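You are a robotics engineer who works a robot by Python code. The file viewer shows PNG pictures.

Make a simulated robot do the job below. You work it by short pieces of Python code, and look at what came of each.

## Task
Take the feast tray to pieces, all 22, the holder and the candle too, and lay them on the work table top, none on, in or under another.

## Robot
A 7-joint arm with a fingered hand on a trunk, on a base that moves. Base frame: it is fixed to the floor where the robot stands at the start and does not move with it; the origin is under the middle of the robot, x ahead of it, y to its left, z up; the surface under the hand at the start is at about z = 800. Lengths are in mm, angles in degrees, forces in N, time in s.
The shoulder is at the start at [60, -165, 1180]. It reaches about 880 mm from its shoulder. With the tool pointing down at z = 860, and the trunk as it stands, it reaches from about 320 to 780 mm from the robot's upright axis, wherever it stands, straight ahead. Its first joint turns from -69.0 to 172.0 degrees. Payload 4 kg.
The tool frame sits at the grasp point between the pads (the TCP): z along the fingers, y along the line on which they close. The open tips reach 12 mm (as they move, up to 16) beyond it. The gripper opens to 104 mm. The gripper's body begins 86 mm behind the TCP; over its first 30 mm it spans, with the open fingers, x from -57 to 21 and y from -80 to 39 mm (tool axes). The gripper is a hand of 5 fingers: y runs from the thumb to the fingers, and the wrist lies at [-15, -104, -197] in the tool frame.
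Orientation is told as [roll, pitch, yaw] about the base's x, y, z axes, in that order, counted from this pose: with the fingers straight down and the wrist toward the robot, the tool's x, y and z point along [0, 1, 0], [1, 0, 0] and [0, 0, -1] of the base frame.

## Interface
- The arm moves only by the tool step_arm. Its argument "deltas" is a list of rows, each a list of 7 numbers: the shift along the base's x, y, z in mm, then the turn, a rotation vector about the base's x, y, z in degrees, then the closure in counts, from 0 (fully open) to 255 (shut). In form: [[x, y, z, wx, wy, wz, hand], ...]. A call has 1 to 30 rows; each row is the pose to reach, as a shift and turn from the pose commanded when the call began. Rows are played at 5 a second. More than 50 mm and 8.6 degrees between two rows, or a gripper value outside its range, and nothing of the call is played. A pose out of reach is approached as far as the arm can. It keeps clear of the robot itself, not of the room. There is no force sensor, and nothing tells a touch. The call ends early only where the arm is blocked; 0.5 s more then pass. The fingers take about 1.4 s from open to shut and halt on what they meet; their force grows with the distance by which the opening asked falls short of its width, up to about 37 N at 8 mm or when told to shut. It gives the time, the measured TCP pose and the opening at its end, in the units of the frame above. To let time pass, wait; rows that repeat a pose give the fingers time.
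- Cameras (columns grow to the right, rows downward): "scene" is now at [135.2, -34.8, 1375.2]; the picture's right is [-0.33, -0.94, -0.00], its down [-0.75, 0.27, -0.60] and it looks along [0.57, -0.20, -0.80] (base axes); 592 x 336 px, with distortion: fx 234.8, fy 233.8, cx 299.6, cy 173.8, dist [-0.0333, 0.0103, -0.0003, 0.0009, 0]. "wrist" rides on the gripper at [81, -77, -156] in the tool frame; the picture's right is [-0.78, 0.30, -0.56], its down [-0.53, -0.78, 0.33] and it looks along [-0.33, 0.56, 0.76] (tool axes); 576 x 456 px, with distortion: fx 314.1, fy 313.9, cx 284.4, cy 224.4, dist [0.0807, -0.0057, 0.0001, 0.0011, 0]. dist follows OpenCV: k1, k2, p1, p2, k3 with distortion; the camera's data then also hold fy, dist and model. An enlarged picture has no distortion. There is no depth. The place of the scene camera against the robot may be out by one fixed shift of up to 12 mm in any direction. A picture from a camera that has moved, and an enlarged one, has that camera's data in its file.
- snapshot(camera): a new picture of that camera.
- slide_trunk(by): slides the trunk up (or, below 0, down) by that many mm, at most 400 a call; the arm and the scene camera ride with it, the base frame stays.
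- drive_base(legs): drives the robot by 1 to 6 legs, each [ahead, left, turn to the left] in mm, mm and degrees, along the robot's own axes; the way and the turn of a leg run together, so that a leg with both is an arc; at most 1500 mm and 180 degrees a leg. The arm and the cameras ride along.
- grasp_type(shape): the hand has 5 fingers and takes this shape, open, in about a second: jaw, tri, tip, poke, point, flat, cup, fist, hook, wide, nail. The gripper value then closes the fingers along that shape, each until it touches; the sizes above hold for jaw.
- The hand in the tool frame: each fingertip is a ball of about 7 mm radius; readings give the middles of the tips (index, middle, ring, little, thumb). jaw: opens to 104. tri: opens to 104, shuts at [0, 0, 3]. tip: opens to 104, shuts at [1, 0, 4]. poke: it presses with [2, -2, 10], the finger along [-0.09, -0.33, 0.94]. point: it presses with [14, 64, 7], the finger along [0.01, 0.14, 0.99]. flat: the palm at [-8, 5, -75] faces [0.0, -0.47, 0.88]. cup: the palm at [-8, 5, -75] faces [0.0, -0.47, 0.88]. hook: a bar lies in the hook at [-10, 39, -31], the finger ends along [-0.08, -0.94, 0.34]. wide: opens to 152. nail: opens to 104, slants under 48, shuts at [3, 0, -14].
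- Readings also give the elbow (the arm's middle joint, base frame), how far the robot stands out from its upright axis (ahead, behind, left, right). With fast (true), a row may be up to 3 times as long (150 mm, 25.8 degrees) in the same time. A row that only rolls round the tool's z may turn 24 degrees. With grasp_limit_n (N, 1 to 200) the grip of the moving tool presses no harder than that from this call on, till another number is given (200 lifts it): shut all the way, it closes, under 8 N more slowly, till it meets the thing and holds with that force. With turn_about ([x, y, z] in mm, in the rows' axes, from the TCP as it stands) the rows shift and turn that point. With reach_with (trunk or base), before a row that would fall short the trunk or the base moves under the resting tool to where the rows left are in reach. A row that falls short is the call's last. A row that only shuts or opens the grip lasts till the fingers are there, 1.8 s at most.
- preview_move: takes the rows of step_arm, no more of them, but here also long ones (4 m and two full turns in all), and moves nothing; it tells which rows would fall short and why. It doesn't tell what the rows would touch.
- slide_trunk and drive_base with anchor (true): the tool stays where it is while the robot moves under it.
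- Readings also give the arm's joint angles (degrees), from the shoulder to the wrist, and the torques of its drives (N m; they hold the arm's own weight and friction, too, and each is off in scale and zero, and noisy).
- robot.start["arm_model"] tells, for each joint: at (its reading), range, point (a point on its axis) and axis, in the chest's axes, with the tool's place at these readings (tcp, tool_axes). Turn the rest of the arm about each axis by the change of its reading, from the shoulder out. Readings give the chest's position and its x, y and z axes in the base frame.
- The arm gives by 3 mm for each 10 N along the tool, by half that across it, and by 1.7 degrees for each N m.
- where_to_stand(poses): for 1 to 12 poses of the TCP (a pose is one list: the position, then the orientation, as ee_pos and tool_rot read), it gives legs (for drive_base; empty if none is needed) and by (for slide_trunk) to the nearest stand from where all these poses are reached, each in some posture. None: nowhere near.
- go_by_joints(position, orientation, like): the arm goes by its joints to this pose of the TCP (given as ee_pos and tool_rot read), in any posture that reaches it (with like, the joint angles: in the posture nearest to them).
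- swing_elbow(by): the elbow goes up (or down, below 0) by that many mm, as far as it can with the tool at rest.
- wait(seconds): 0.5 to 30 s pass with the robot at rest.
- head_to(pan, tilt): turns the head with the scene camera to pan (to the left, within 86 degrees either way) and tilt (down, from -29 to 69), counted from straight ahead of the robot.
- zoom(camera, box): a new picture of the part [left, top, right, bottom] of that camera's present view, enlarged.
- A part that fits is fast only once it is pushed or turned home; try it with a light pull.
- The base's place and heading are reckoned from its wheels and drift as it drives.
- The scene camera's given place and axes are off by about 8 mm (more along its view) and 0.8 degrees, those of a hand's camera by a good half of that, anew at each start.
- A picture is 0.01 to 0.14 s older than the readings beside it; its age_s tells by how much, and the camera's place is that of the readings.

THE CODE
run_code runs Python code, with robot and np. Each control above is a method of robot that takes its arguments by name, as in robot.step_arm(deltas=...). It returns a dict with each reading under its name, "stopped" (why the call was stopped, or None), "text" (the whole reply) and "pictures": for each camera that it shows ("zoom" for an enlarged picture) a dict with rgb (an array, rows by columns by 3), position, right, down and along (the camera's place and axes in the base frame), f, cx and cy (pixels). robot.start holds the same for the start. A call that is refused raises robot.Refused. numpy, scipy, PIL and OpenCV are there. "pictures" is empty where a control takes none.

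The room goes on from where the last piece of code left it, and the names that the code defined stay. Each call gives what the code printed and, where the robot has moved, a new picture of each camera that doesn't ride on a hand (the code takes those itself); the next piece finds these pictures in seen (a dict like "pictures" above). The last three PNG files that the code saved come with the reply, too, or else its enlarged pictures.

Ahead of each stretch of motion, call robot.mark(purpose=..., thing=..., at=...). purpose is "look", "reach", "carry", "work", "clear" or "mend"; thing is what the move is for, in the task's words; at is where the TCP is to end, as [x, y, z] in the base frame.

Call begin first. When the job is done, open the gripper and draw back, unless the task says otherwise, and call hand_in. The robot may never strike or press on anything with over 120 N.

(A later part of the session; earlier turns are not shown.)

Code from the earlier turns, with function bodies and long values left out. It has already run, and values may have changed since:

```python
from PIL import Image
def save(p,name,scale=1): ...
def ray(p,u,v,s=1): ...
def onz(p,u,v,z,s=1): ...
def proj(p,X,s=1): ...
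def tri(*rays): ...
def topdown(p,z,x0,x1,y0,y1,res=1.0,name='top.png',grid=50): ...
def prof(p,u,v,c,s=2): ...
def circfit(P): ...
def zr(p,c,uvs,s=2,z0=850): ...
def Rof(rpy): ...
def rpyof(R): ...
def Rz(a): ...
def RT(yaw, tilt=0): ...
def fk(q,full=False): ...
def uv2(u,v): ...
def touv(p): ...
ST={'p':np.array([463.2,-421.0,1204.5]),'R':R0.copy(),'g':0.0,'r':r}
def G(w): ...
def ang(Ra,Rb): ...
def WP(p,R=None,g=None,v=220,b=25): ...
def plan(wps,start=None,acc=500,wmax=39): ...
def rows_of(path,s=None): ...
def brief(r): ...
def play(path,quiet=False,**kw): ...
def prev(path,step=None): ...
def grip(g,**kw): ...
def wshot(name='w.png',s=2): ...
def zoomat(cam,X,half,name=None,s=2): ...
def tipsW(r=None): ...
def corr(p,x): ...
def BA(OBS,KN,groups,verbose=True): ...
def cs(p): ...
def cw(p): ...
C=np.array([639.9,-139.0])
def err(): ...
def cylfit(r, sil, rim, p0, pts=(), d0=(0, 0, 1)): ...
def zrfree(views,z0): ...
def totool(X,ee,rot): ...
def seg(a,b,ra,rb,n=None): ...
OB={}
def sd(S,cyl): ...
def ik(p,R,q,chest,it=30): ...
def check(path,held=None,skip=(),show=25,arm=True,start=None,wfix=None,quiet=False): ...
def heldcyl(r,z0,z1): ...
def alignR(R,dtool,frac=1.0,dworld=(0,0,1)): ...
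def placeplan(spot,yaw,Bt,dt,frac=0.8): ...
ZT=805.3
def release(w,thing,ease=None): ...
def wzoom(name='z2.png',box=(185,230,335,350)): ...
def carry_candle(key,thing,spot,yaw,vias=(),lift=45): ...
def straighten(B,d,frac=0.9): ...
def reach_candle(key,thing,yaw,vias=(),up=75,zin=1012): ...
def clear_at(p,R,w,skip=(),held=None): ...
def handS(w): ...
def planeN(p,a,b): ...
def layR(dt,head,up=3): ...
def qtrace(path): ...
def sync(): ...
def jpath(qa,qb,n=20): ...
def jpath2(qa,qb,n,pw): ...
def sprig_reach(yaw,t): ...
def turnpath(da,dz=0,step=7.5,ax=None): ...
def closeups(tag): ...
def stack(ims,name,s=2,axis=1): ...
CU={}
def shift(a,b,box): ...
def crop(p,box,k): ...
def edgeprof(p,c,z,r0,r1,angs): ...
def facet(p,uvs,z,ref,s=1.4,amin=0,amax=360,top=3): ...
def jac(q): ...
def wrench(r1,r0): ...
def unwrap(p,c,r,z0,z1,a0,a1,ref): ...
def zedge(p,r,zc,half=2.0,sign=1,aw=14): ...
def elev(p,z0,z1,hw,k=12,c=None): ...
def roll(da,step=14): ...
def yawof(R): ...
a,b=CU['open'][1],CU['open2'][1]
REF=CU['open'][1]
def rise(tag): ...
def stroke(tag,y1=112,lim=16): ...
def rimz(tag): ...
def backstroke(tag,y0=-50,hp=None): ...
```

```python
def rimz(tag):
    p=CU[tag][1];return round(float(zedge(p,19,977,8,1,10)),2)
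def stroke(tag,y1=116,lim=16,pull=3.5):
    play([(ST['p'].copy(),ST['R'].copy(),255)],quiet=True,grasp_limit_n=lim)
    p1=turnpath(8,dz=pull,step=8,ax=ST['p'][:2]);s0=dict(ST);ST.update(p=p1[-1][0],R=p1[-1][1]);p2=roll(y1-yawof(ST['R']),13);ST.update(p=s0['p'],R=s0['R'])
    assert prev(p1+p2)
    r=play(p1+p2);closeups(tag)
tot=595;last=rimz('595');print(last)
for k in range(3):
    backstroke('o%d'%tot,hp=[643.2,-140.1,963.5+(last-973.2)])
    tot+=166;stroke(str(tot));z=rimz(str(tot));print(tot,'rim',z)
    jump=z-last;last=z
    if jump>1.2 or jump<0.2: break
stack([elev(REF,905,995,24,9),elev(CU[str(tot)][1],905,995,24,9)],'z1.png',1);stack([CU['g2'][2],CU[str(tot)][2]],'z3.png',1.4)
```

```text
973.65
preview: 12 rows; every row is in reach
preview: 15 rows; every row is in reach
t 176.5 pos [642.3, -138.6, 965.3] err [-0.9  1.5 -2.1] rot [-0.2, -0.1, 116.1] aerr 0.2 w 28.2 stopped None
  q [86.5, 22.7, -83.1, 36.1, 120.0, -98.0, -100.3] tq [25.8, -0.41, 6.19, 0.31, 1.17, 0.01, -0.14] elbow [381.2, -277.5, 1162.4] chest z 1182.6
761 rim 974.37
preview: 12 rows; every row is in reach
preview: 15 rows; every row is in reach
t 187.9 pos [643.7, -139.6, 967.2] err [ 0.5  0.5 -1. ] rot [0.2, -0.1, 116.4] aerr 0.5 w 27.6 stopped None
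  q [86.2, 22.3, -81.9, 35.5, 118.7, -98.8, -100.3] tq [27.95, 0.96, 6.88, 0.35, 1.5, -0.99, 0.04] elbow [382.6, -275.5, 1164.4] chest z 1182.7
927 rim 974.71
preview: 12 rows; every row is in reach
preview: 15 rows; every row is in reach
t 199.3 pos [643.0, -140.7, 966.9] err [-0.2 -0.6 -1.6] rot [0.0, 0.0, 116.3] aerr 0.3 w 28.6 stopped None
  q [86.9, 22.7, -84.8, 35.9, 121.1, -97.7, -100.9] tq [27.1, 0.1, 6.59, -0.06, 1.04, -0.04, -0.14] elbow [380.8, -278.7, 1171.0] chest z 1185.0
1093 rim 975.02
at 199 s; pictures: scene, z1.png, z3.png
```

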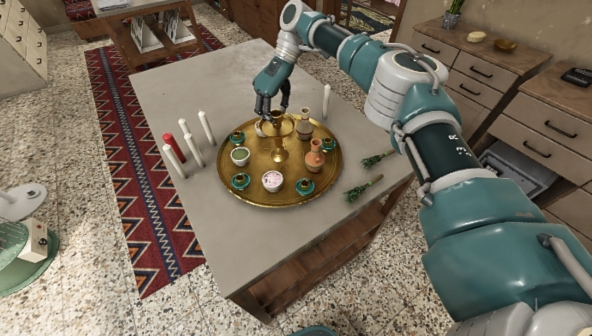

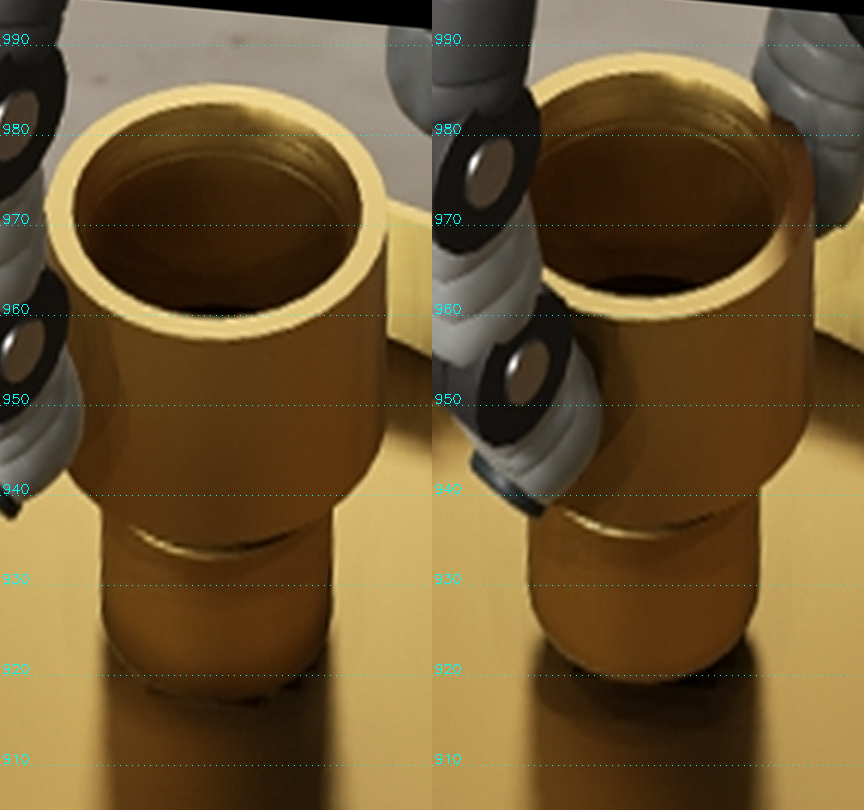

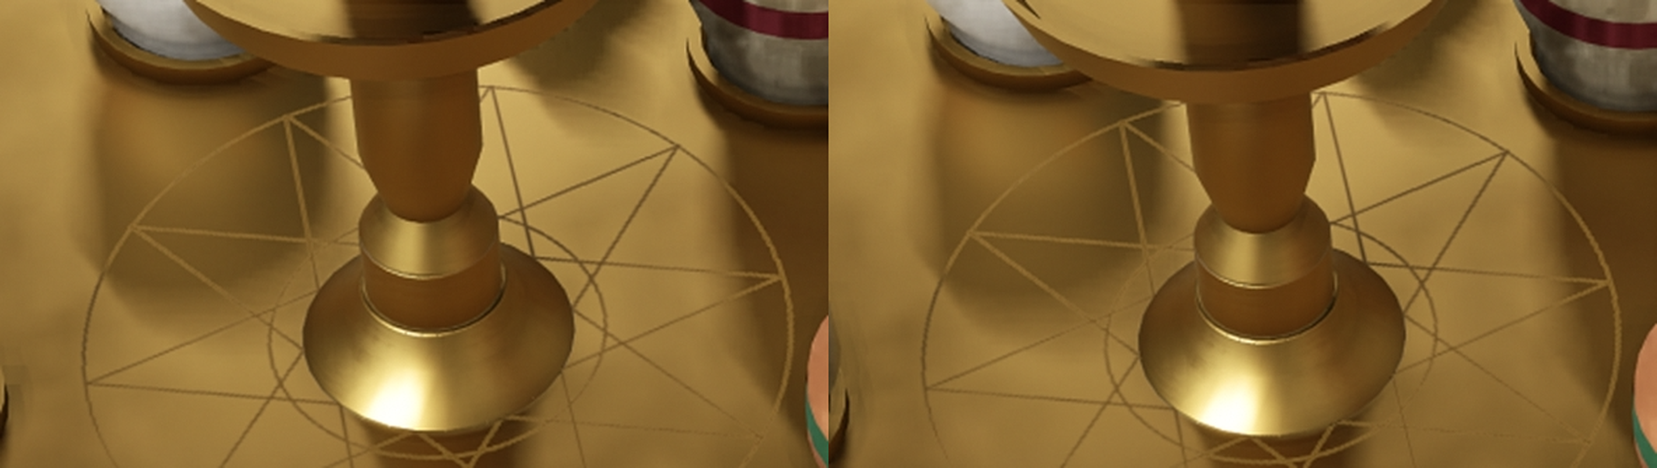

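```python
def rimz(tag,zc=None):
    p=CU[tag][1];return round(float(zedge(p,19,(zc or last)+2.5,5.5,1,10)),2)
def rollfrom(p,R,g,da,step):
    s0=dict(ST);ST.update(p=np.array(p,float),R=R,g=g);out=roll(da,step);ST.update(p=s0['p'],R=s0['R'],g=s0['g']);return out
def cycle(hp,wopen,y0=-50,y1=118,lim=16,pull=3.5,step=20):
    hp=np.array(hp,float);R1=ST['R'];rows=[(hp,R1,ST['g']),(hp,R1,G(wopen))]
    rows+=rollfrom(hp,R1,G(wopen),y0-yawof(R1),step);R2=rows[-1][1]
    rows+=[(hp,R2,255)]
    R3=Rz(8)@R2;hp2=hp+[0,0,pull];rows+=[(hp2,R3,255)]+rollfrom(hp2,R3,255,y1-yawof(R3),step*0.85)
    assert len(rows)<=30 and prev(rows),len(rows)
    return play(rows,grasp_limit_n=lim)
for k in range(4):
    cycle([643.0,-140.1,963.5+(last-973.2)],48)
    tot+=168;closeups(str(tot));z=rimz(str(tot));print(tot,'rim',z)
    jump=z-last;last=z
    if jump>1.3 or jump<0.1: break
stack([elev(REF,905,995,24,9),elev(CU[str(tot)][1],905,995,24,9)],'z1.png',1);stack([CU['g2'][2],CU[str(tot)][2]],'z3.png',1.4)
```

```text
preview: 25 rows; every row is in reach
t 206.9 pos [643.8, -139.2, 968.0] err [ 0.8  0.9 -0.8] rot [0.0, -0.1, 118.2] aerr 0.2 w 25.9 stopped None
  q [86.3, 21.2, -81.6, 33.5, 118.1, -100.3, -102.7] tq [24.45, 1.2, 4.73, -0.58, 0.32, -0.22, -0.15] elbow [385.7, -270.4, 1165.9] chest z 1183.1
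1261 rim 976.02
preview: 25 rows; every row is in reach
t 214.7 pos [644.0, -137.7, 969.2] err [ 1.   2.4 -0.6] rot [0.1, -0.3, 118.3] aerr 0.4 w 26.0 stopped None
  q [85.6, 20.8, -79.4, 32.7, 116.2, -101.0, -102.9] tq [24.09, 1.58, 4.52, 0.3, 0.42, -0.64, 0.0] elbow [383.5, -267.7, 1163.5] chest z 1186.6
1429 rim 976.57
preview: 25 rows; every row is in reach
t 222.6 pos [643.4, -139.2, 971.5] err [0.4 0.9 1.1] rot [0.2, -0.2, 118.3] aerr 0.4 w 31.5 stopped None
  q [83.9, 20.2, -74.9, 32.1, 111.9, -101.9, -102.9] tq [22.29, 0.27, 3.75, 0.37, 0.31, -0.22, -0.04] elbow [385.7, -265.4, 1166.0] chest z 1195.8
1597 rim 979.24
at 223 s; pictures: scene, z1.png, z3.png
```

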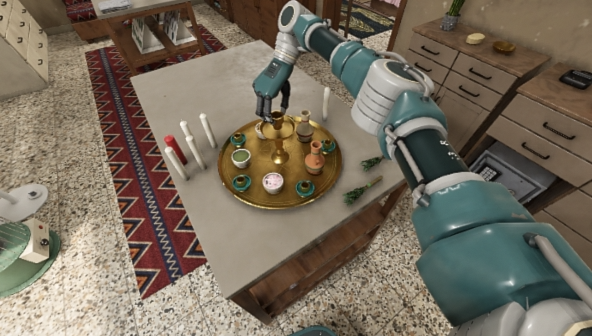

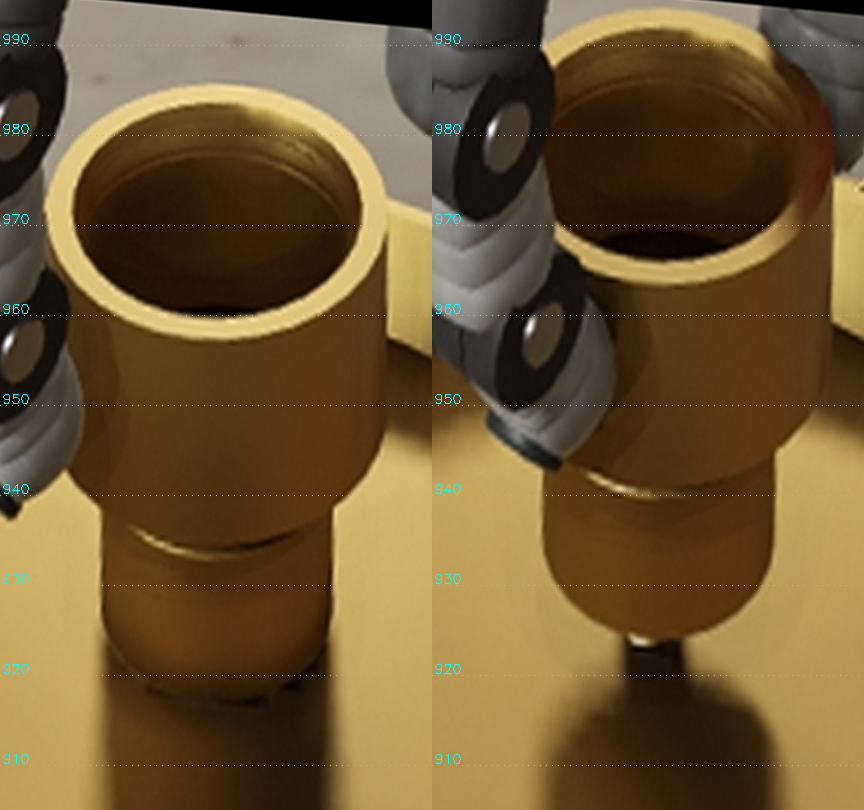

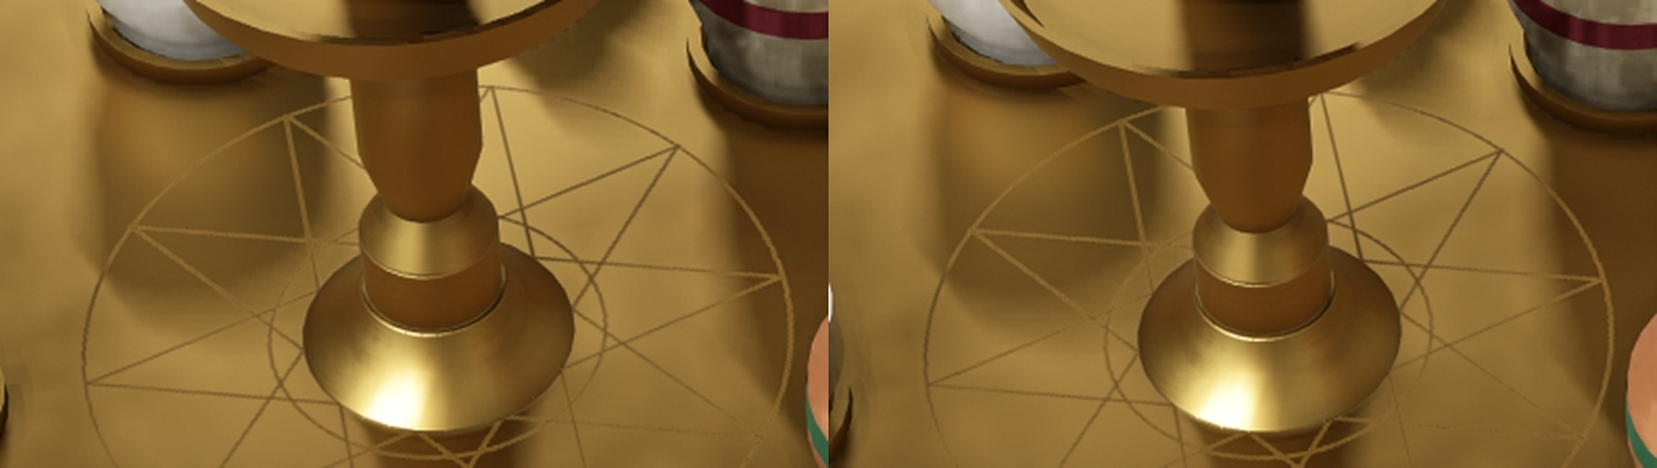

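```python
robot.mark(purpose='carry',thing='the holder',at=[*uv2(-125,-205),850])
path=plan([WP(ST['p']+[0,0,12],v=35,b=0),WP(ST['p']+[0,0,32],RT(100),v=100)])
if prev(path): play(path);print(ST['r']['fingertips'])
zq=cs(zoomat('scene',[*C,955],24,'z1.png'));wz=wzoom('z2.png',(170,200,370,400))
Image.fromarray(elev(zq,900,1030,40,7)).save('z3.png')
```

```text
preview: 8 rows; every row is in reach
t 224.7 pos [643.7, -139.7, 1002.6] err [0.7 0.4 0.2] rot [0.0, 0.0, 100.2] aerr 0.2 w 31.5 stopped None
  q [83.2, 29.6, -71.3, 49.3, 111.9, -91.5, -79.6] tq [21.27, 0.03, 6.09, 0.8, 0.61, 0.0, -0.12] elbow [365.2, -315.8, 1165.3] chest z 1195.8
[[9.5, 21.6, 3.0], [-9.0, 21.0, 4.7], [-25.4, -4.7, -64.6], [-36.4, -5.7, -70.5], [0.2, -23.5, 2.3]]
at 225 s; pictures: scene, z1.png, z2.png, z3.png
```

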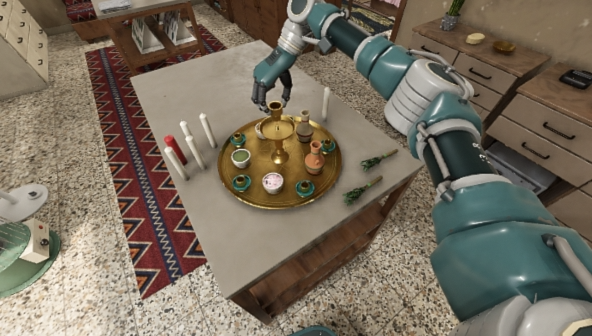

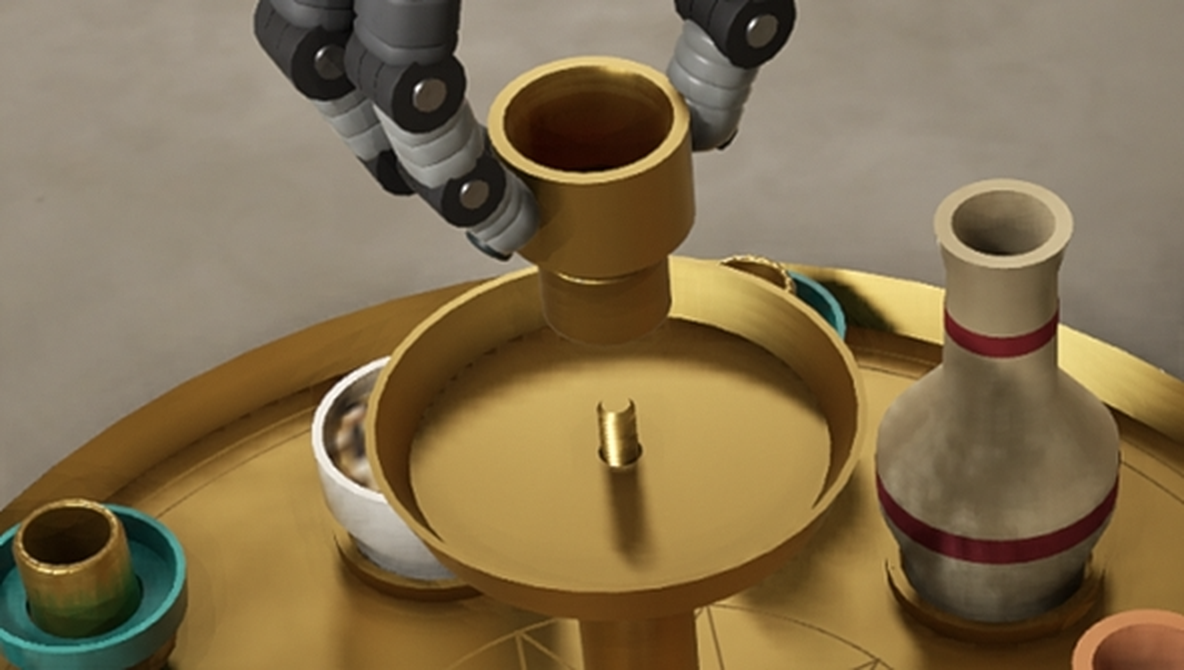

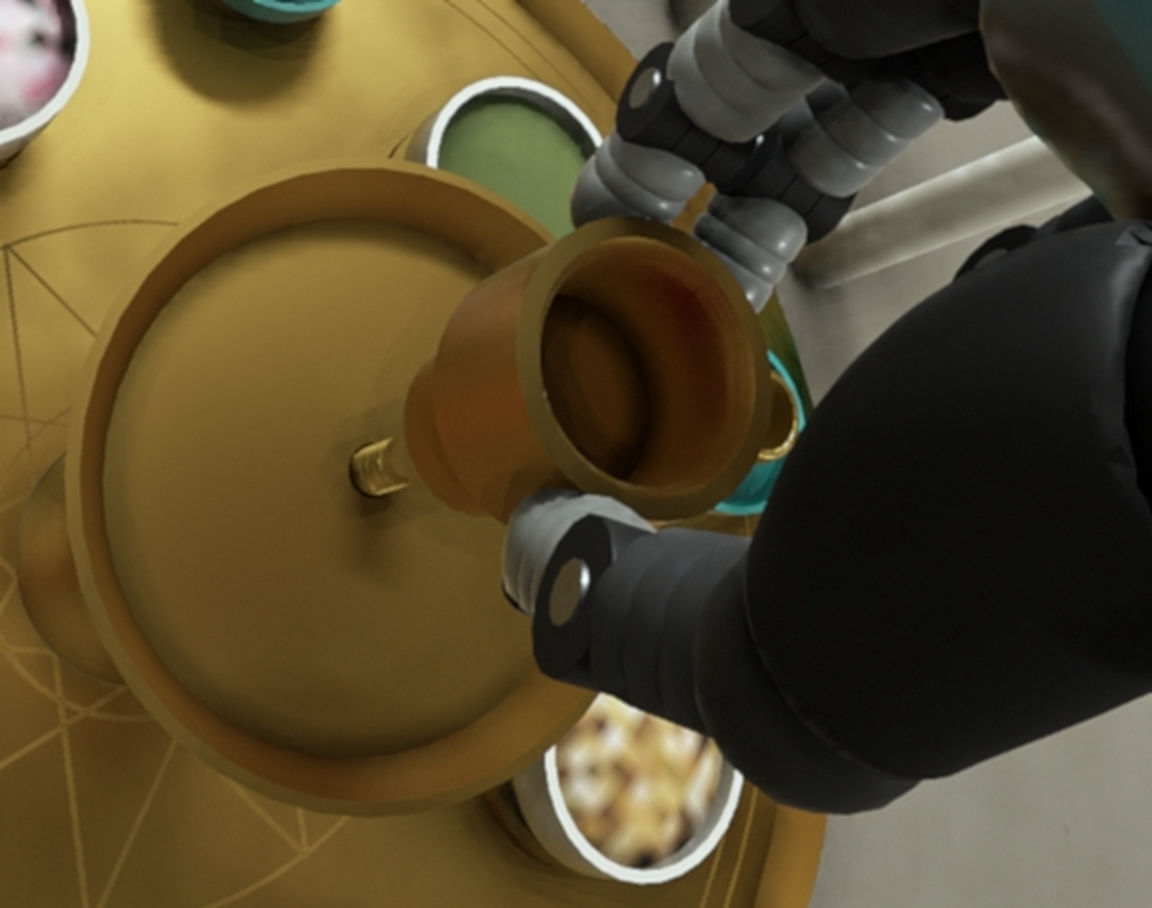

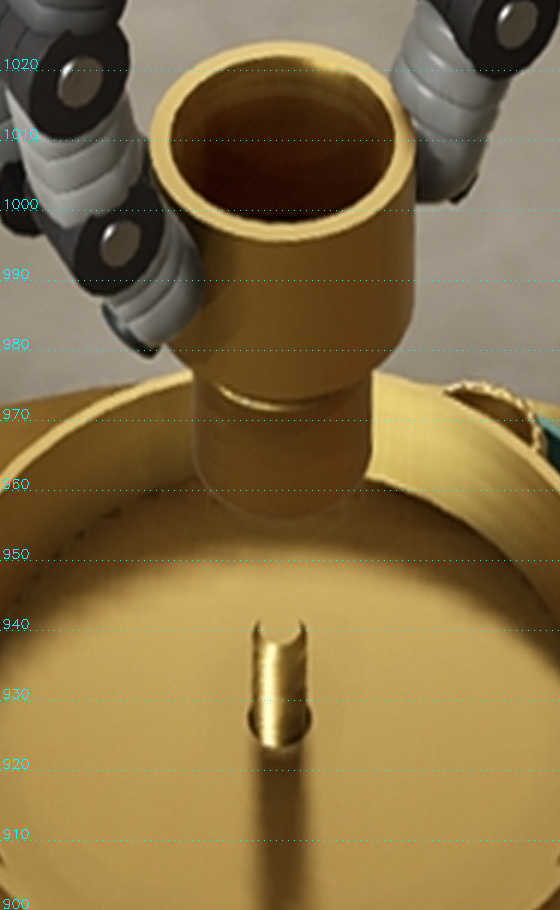

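```python
OB.pop('holder');OB['stem']=[(*C,15,808,922),(*C,30,808,818),(*C,4,920,941)]
spot=uv2(-122,-208);print([(y,clear_at(np.r_[spot,842.5],RT(y),50,skip=('table',))) for y in range(-45,76,15)])
Rp=RT(-10);pf=np.r_[spot,ZT+37]
path=plan([WP([600,-300,1003],RT(30),b=60),WP([*spot,930],Rp,b=40),WP(pf+[0,0,8],Rp,v=150,b=0),WP(pf+[0,0,-1],Rp,v=25)])
o=check(path,held=seg((0,0,0),(0,0,22),20,16),wfix=34)
if prev(path):
    robot.mark(purpose='carry',thing='the holder',at=pf.tolist())
    play(path);print(ST['r']['fingertips'])
    zq=cs(zoomat('scene',[*spot,850],32,'z1.png'));wz=wzoom('z2.png',(170,200,370,400))
```

```text
[(-45, (22, 'thumb', 'sprig1')), (-30, (13, 'thumb', 'sprig1')), (-15, (6, 'thumb', 'sprig1')), (0, (3, 'thumb', 'sprig1')), (15, (6, 'thumb', 'sprig1')), (30, (9, 'thumb', 'sprig1')), (45, (15, 'thumb', 'sprig1')), (60, (23, 'thumb', 'sprig1')), (75, (22, 'fing', 'ringR'))]
clearance [(-2, 'held', 'table', 20), (9, 'thumb', 'sprig1', 20), (23, 'held', 'stem', 0)] | q end [ 64.  70. -84.  93.  51. -44.  50.]
preview: 21 rows; every row is in reach
t 229.3 pos [575.5, -372.6, 842.1] err [-0.8 -1.   0.8] rot [-0.2, 0.4, -9.7] aerr 0.5 w 31.5 stopped None
  q [68.0, 70.0, -87.4, 94.2, 51.4, -45.2, 50.9] tq [12.76, 4.75, 7.91, 0.35, -0.69, 0.47, -0.06] elbow [186.6, -479.6, 1142.6] chest z 1190.7
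[[9.5, 21.6, 3.0], [-9.0, 21.0, 4.7], [-25.4, -4.7, -64.6], [-36.4, -5.7, -70.5], [0.2, -23.5, 2.3]]
at 229 s; pictures: scene, z1.png, z2.png
```

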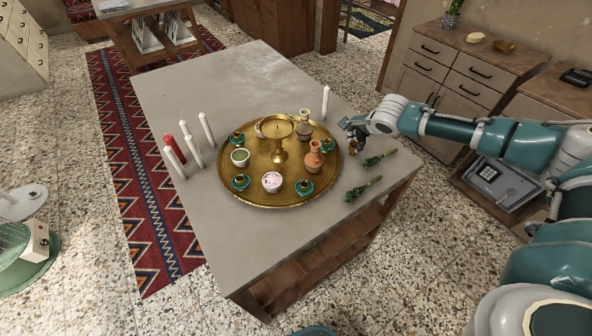

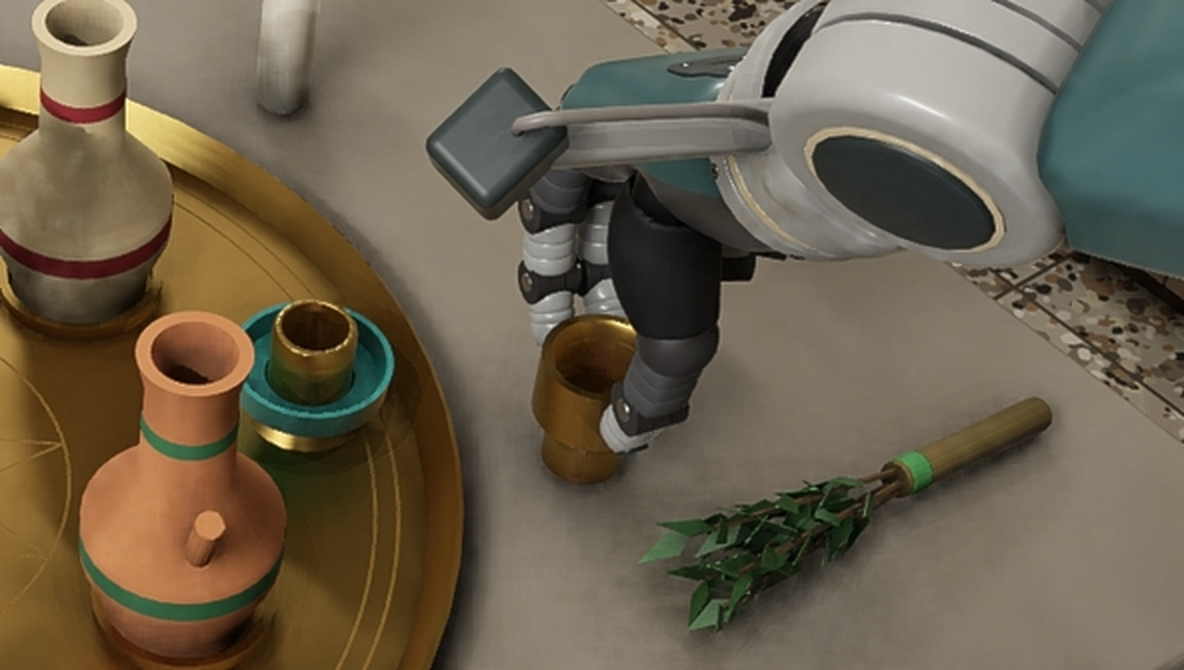

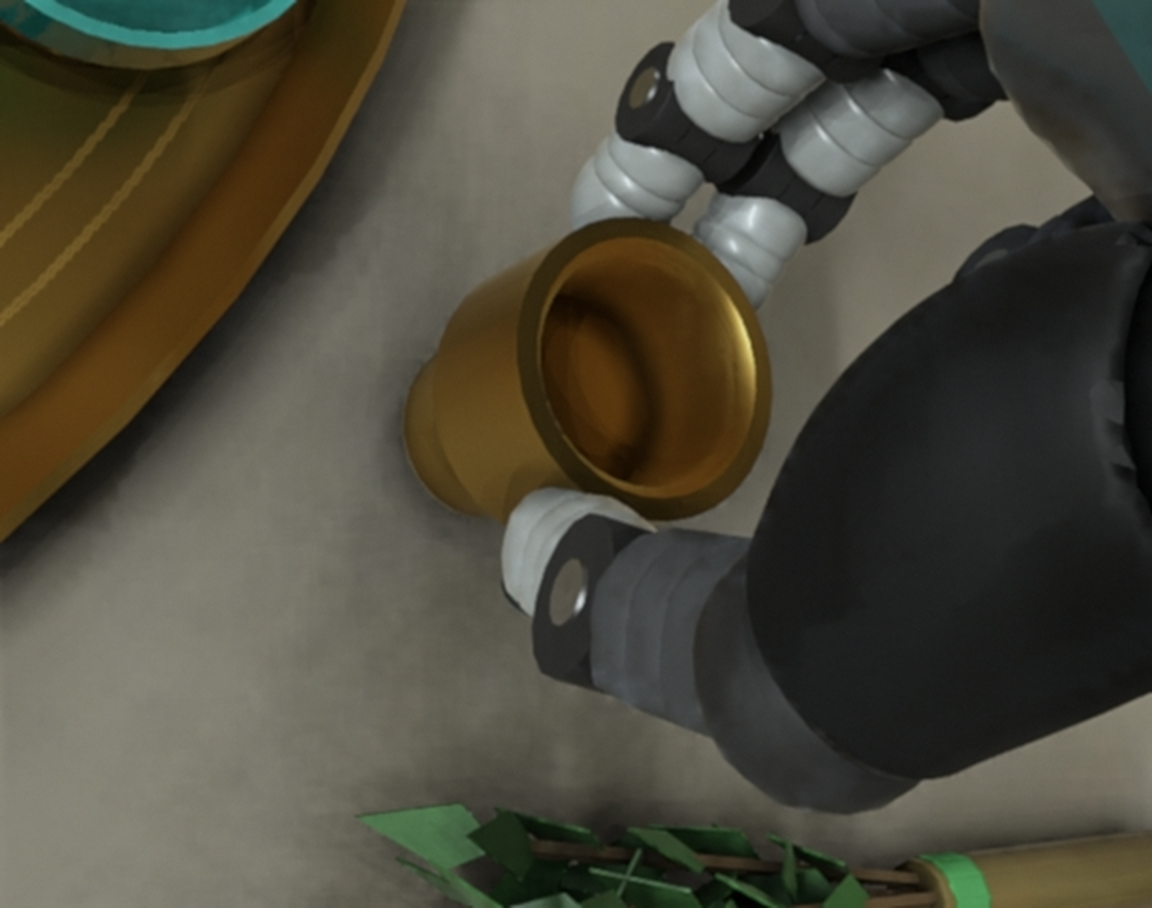

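```python
play([(ST['p']+[0,0,-1.5],ST['R'],255)])
release(50,'the holder',0);OB['holder']=[(*spot,19,802,850)]
Rg=RT(5);pd=np.r_[C+[0.8,-0.3],975]-Rg@np.array([-4,0,0])
path=plan([WP(ST['p']+[0,0,50],v=150,b=25),WP([590,-330,975],RT(-3),G(70),b=50),WP(pd,Rg,G(100))])
check(path)
if prev(path):
    robot.mark(purpose='reach',thing='the drip dish',at=[pd[0],pd[1],936])
    play(path)
    r=robot.grasp_type(shape='wide');ST['g']=0;ST['r']=r;brief(r);print(r['fingertips'])
    zq=cs(zoomat('scene',[600,-250,880],60,'z1.png'));wq=cw(wshot())
```

```text
t 229.7 pos [576.2, -372.6, 841.5] err [-0.1 -1.   1.7] rot [-0.3, 0.2, -9.7] aerr 0.5 w 31.5 stopped None
  q [67.9, 69.9, -87.4, 94.1, 51.3, -45.1, 51.0] tq [12.04, 4.39, 7.69, -0.13, -0.71, 0.6, -0.05] elbow [187.2, -476.1, 1140.9] chest z 1190.7
clearance [(5, 'thumb', 'holder', 0), (5, 'thumb', 'sprig1', 0), (7, 'fing', 'holder', 0), (19, 'tuck', 'holder', 0)] | q end [ 83.  45. -83.  95.  58. -66.  50.]
preview: 11 rows; every row is in reach
t 234.1 pos [639.9, -137.1, 975.5] err [-0.5 -1.8  0.5] rot [0.1, 0.0, 5.0] aerr 0.1 w 98.3 stopped None
  q [81.6, 44.8, -81.4, 95.5, 56.9, -67.6, 49.7] tq [16.3, 0.68, 7.52, 0.21, -0.76, 0.58, -0.08] elbow [315.1, -389.8, 1160.4] chest z 1194.0
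t 235.0 pos [639.9, -137.1, 975.3] err [-0.5 -1.8  0.3] rot [0.0, 0.0, 5.2] aerr 0.2 w 127.1 stopped None
  q [81.6, 44.8, -81.4, 95.5, 56.9, -67.6, 49.7] tq [17.07, 1.16, 7.7, 0.16, -0.82, 0.59, -0.09] elbow [315.1, -389.8, 1160.4] chest z 1194.0
[[6.2, 84.0, -13.9], [-10.7, 81.9, -13.3], [-28.6, 77.8, -14.5], [-47.2, 70.7, -30.6], [1.2, -82.9, -13.9]]
at 235 s; pictures: scene, z1.png, w.png
```

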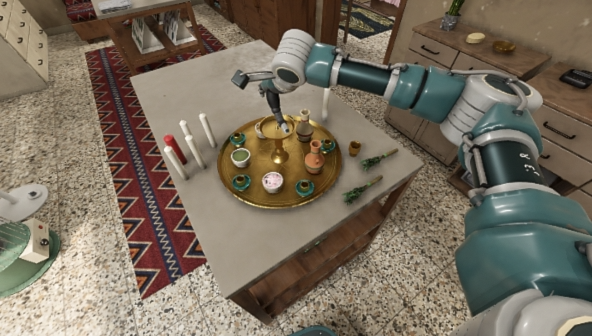

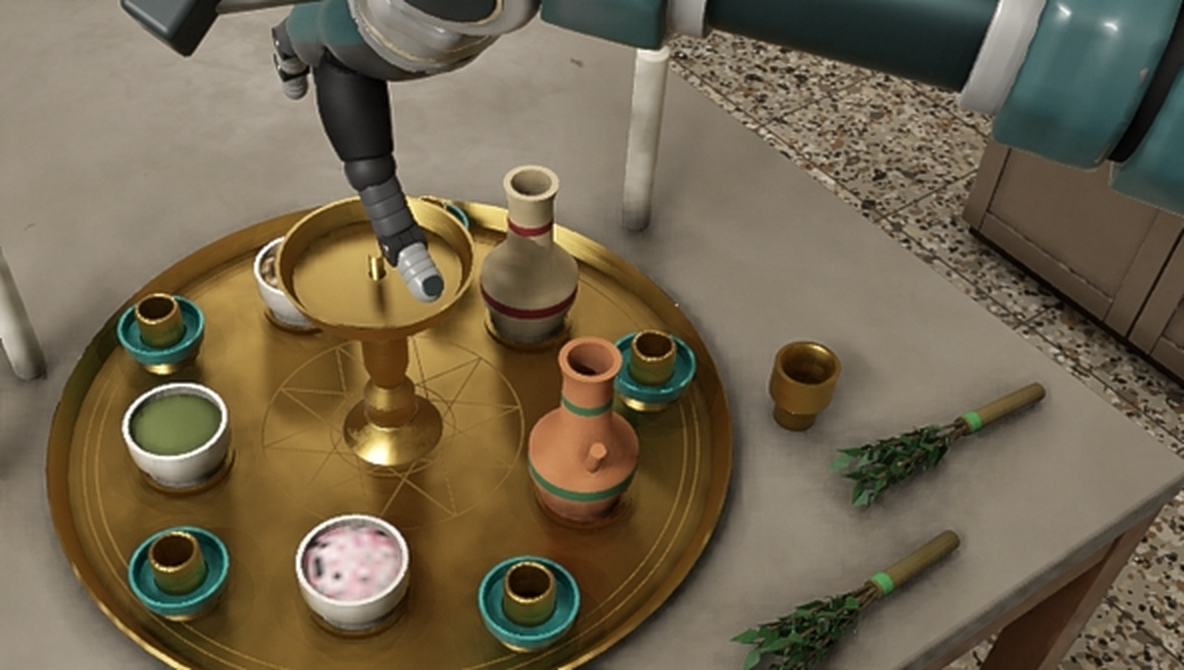

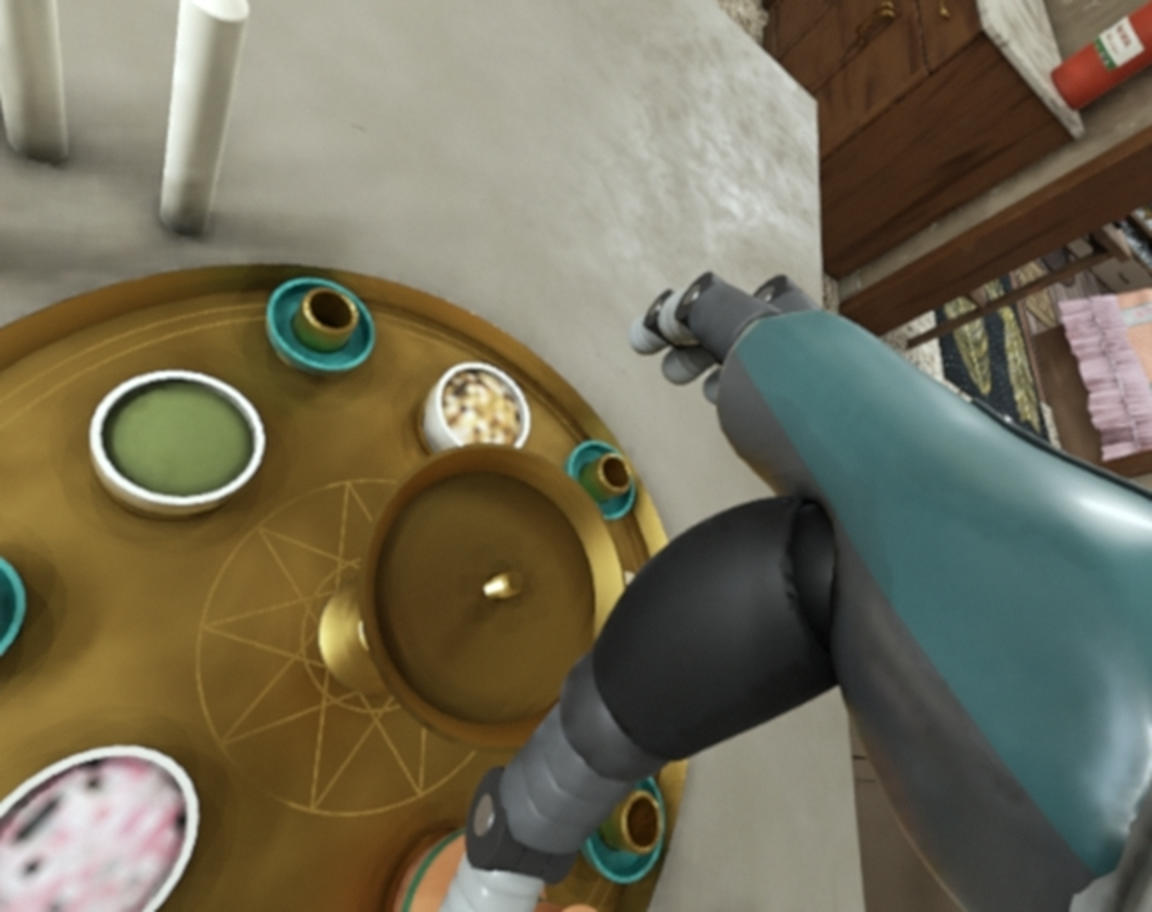

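```python
def GW(w): return float(np.clip(255*(1-w/152.0),0,255))
tgt=np.r_[pd[:2]+[0.3,1.2],936.5]
play(plan([WP(tgt+[0,0,15],g=GW(126),v=70,b=0),WP(tgt,g=GW(119),v=50)]));print(ST['r']['fingertips']);T=tipsW();print(T,np.linalg.norm(T[:,:2]-C,axis=1))
zq=cs(zoomat('scene',[*C,930],32,'z1.png'));wq=cw(wshot())
```

```text
t 236.6 pos [640.1, -134.4, 935.9] err [-0.6 -0.3 -0.6] rot [0.0, 0.0, 5.2] aerr 0.2 w 122.7 stopped None
  q [77.8, 44.0, -83.1, 94.3, 52.8, -63.7, 51.7] tq [17.05, 1.11, 7.62, 0.61, -0.76, 0.42, -0.07] elbow [312.7, -387.0, 1145.9] chest z 1197.7
[[5.8, 64.4, -1.0], [-11.0, 66.8, -1.1], [-27.1, 66.5, -4.0], [-42.9, 61.7, -22.4], [0.5, -69.9, -3.3]]
[[ 703.7 -122.8  936.9]
 [ 707.6 -139.3  937. ]
 [ 708.8 -155.4  939.9]
 [ 705.4 -171.5  958.3]
 [ 570.4 -140.2  939.2]] [65.8 67.7 70.8 73.2 69.5]
at 237 s; pictures: scene, z1.png, w.png
```

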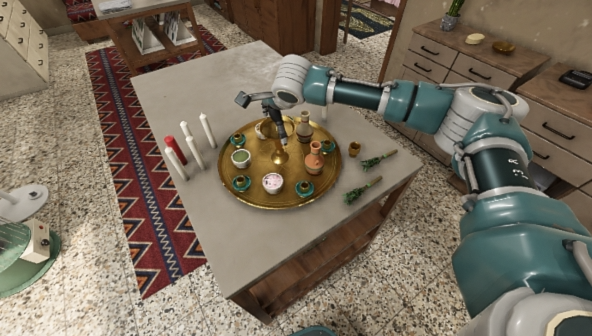

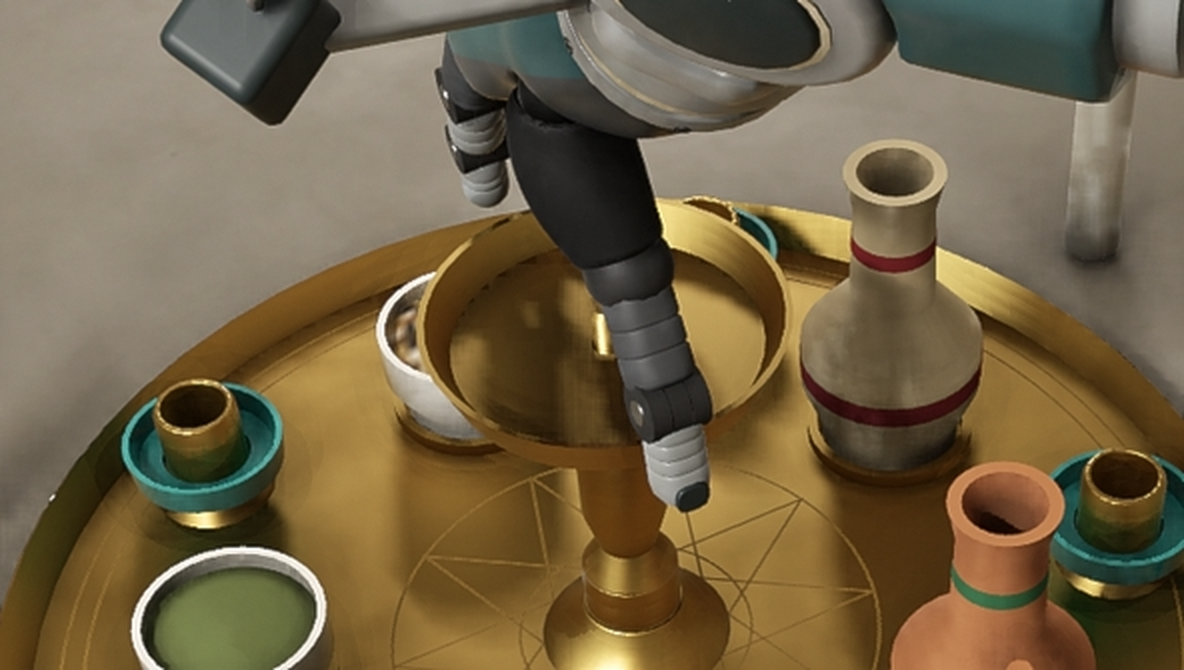

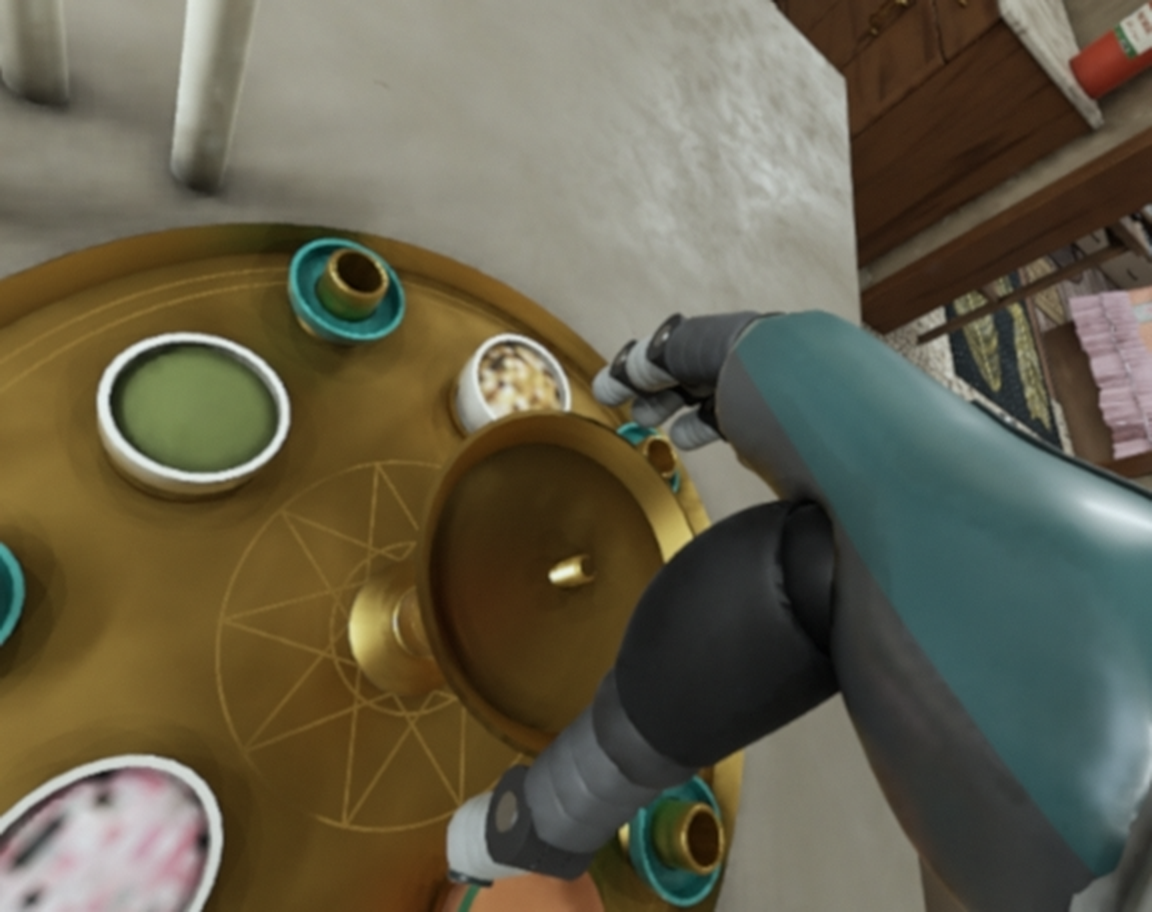

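```python
r=grip(255,grasp_limit_n=7.5);print(r['fingertips']);T=tipsW();print(T,np.linalg.norm(T[:,:2]-C,axis=1))
zq=cs(zoomat('scene',[*C,930],32,'z1.png'));wq=wzoom('z2.png',(180,180,400,440))
```

```text
t 238.5 pos [639.1, -133.7, 937.5] err [-1.6  0.4  1. ] rot [0.1, -0.1, 5.2] aerr 0.2 w 97.6 stopped None
  q [77.8, 44.2, -83.0, 94.6, 52.7, -63.7, 51.7] tq [14.74, 0.98, 6.03, 0.54, -0.24, -0.04, -0.13] elbow [312.0, -385.8, 1142.9] chest z 1197.7
[[5.4, 56.1, 4.0], [-11.0, 56.9, 4.6], [-27.6, 51.4, 0.3], [-41.8, 48.3, -15.3], [-0.3, -54.9, 2.4]]
[[ 694.5 -123.2  933.6]
 [ 696.8 -139.5  933. ]
 [ 692.8 -156.5  937.2]
 [ 691.  -171.   952.8]
 [ 584.5 -139.   935. ]] [56.8 56.9 55.7 60.3 55.4]
at 239 s; pictures: scene, z1.png, z2.png
```

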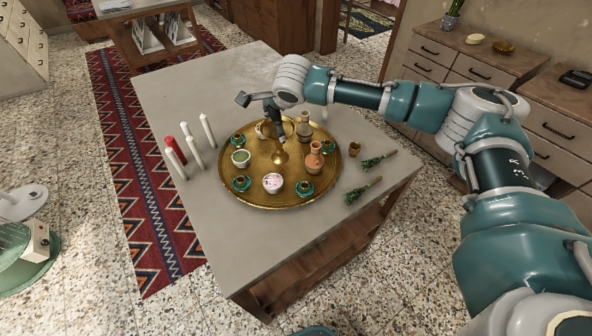

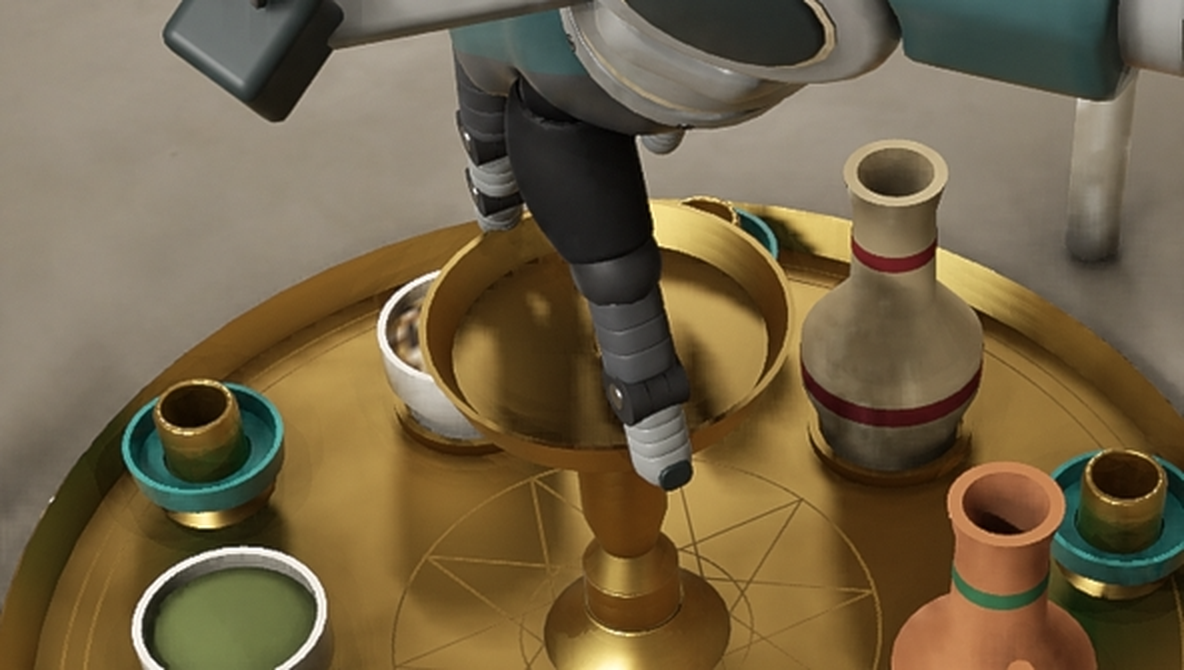

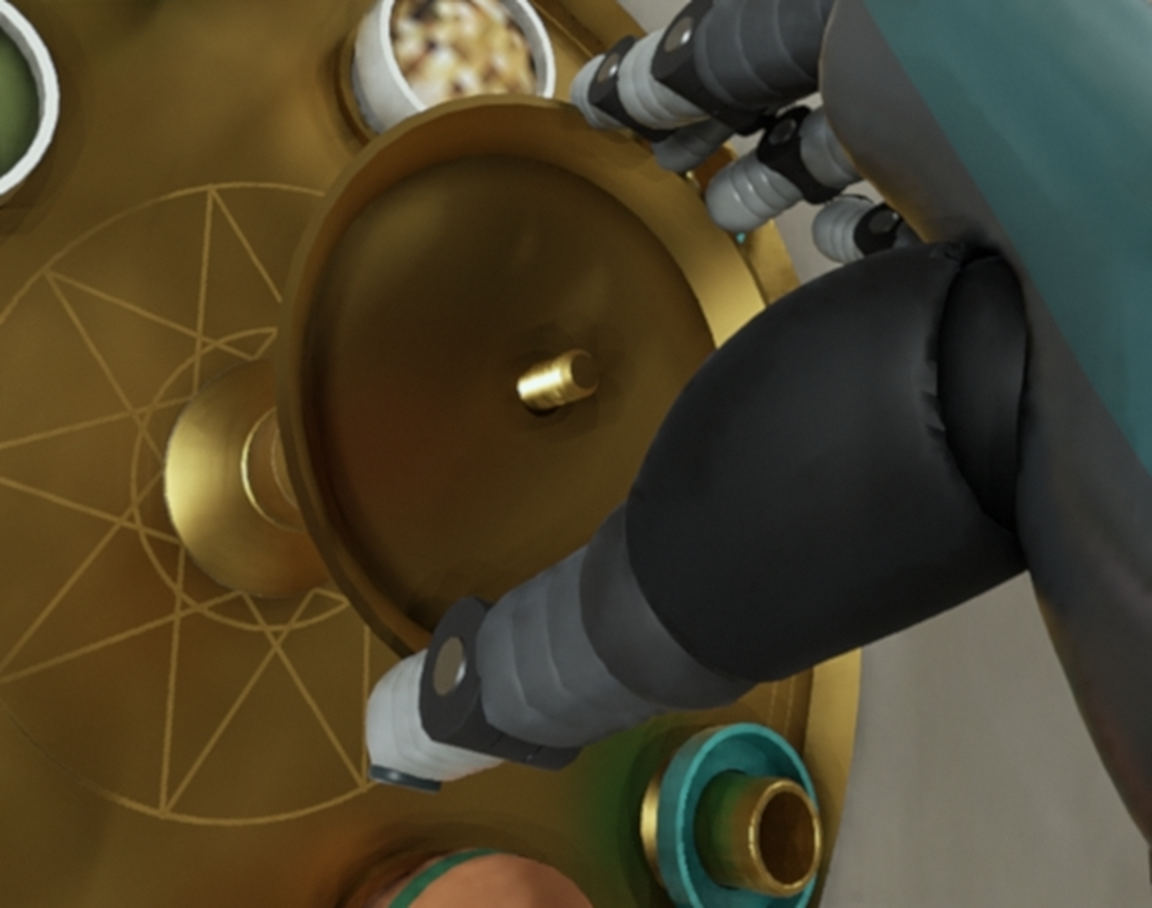

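```python
zg=ST['r']['ee_pos'][2]
robot.mark(purpose='carry',thing='the drip dish',at=[*uv2(-105,-298),818])
play(plan([WP(ST['p']+[0,0,18],v=25,b=0),WP(ST['p']+[0,0,34],v=60)]),grasp_limit_n=9);print(ST['r']['fingertips'])
zq=cs(zoomat('scene',[*C,930],32,'z1.png'));wq=wzoom('z2.png',(180,180,400,440))
```

```text
t 240.2 pos [640.1, -133.6, 970.5] err [-0.6  0.5  0. ] rot [0.1, 0.1, 5.2] aerr 0.2 w 88.6 stopped None
  q [80.5, 44.4, -81.2, 95.4, 55.8, -67.3, 50.1] tq [17.39, 1.44, 7.73, 0.25, -0.77, 0.44, -0.06] elbow [316.8, -389.4, 1156.6] chest z 1197.7
[[6.2, 47.1, 6.0], [-10.9, 50.8, 4.4], [-27.0, 47.2, -0.3], [-41.3, 46.4, -14.1], [-0.3, -37.8, 5.5]]
at 242 s; pictures: scene, z1.png, z2.png
```

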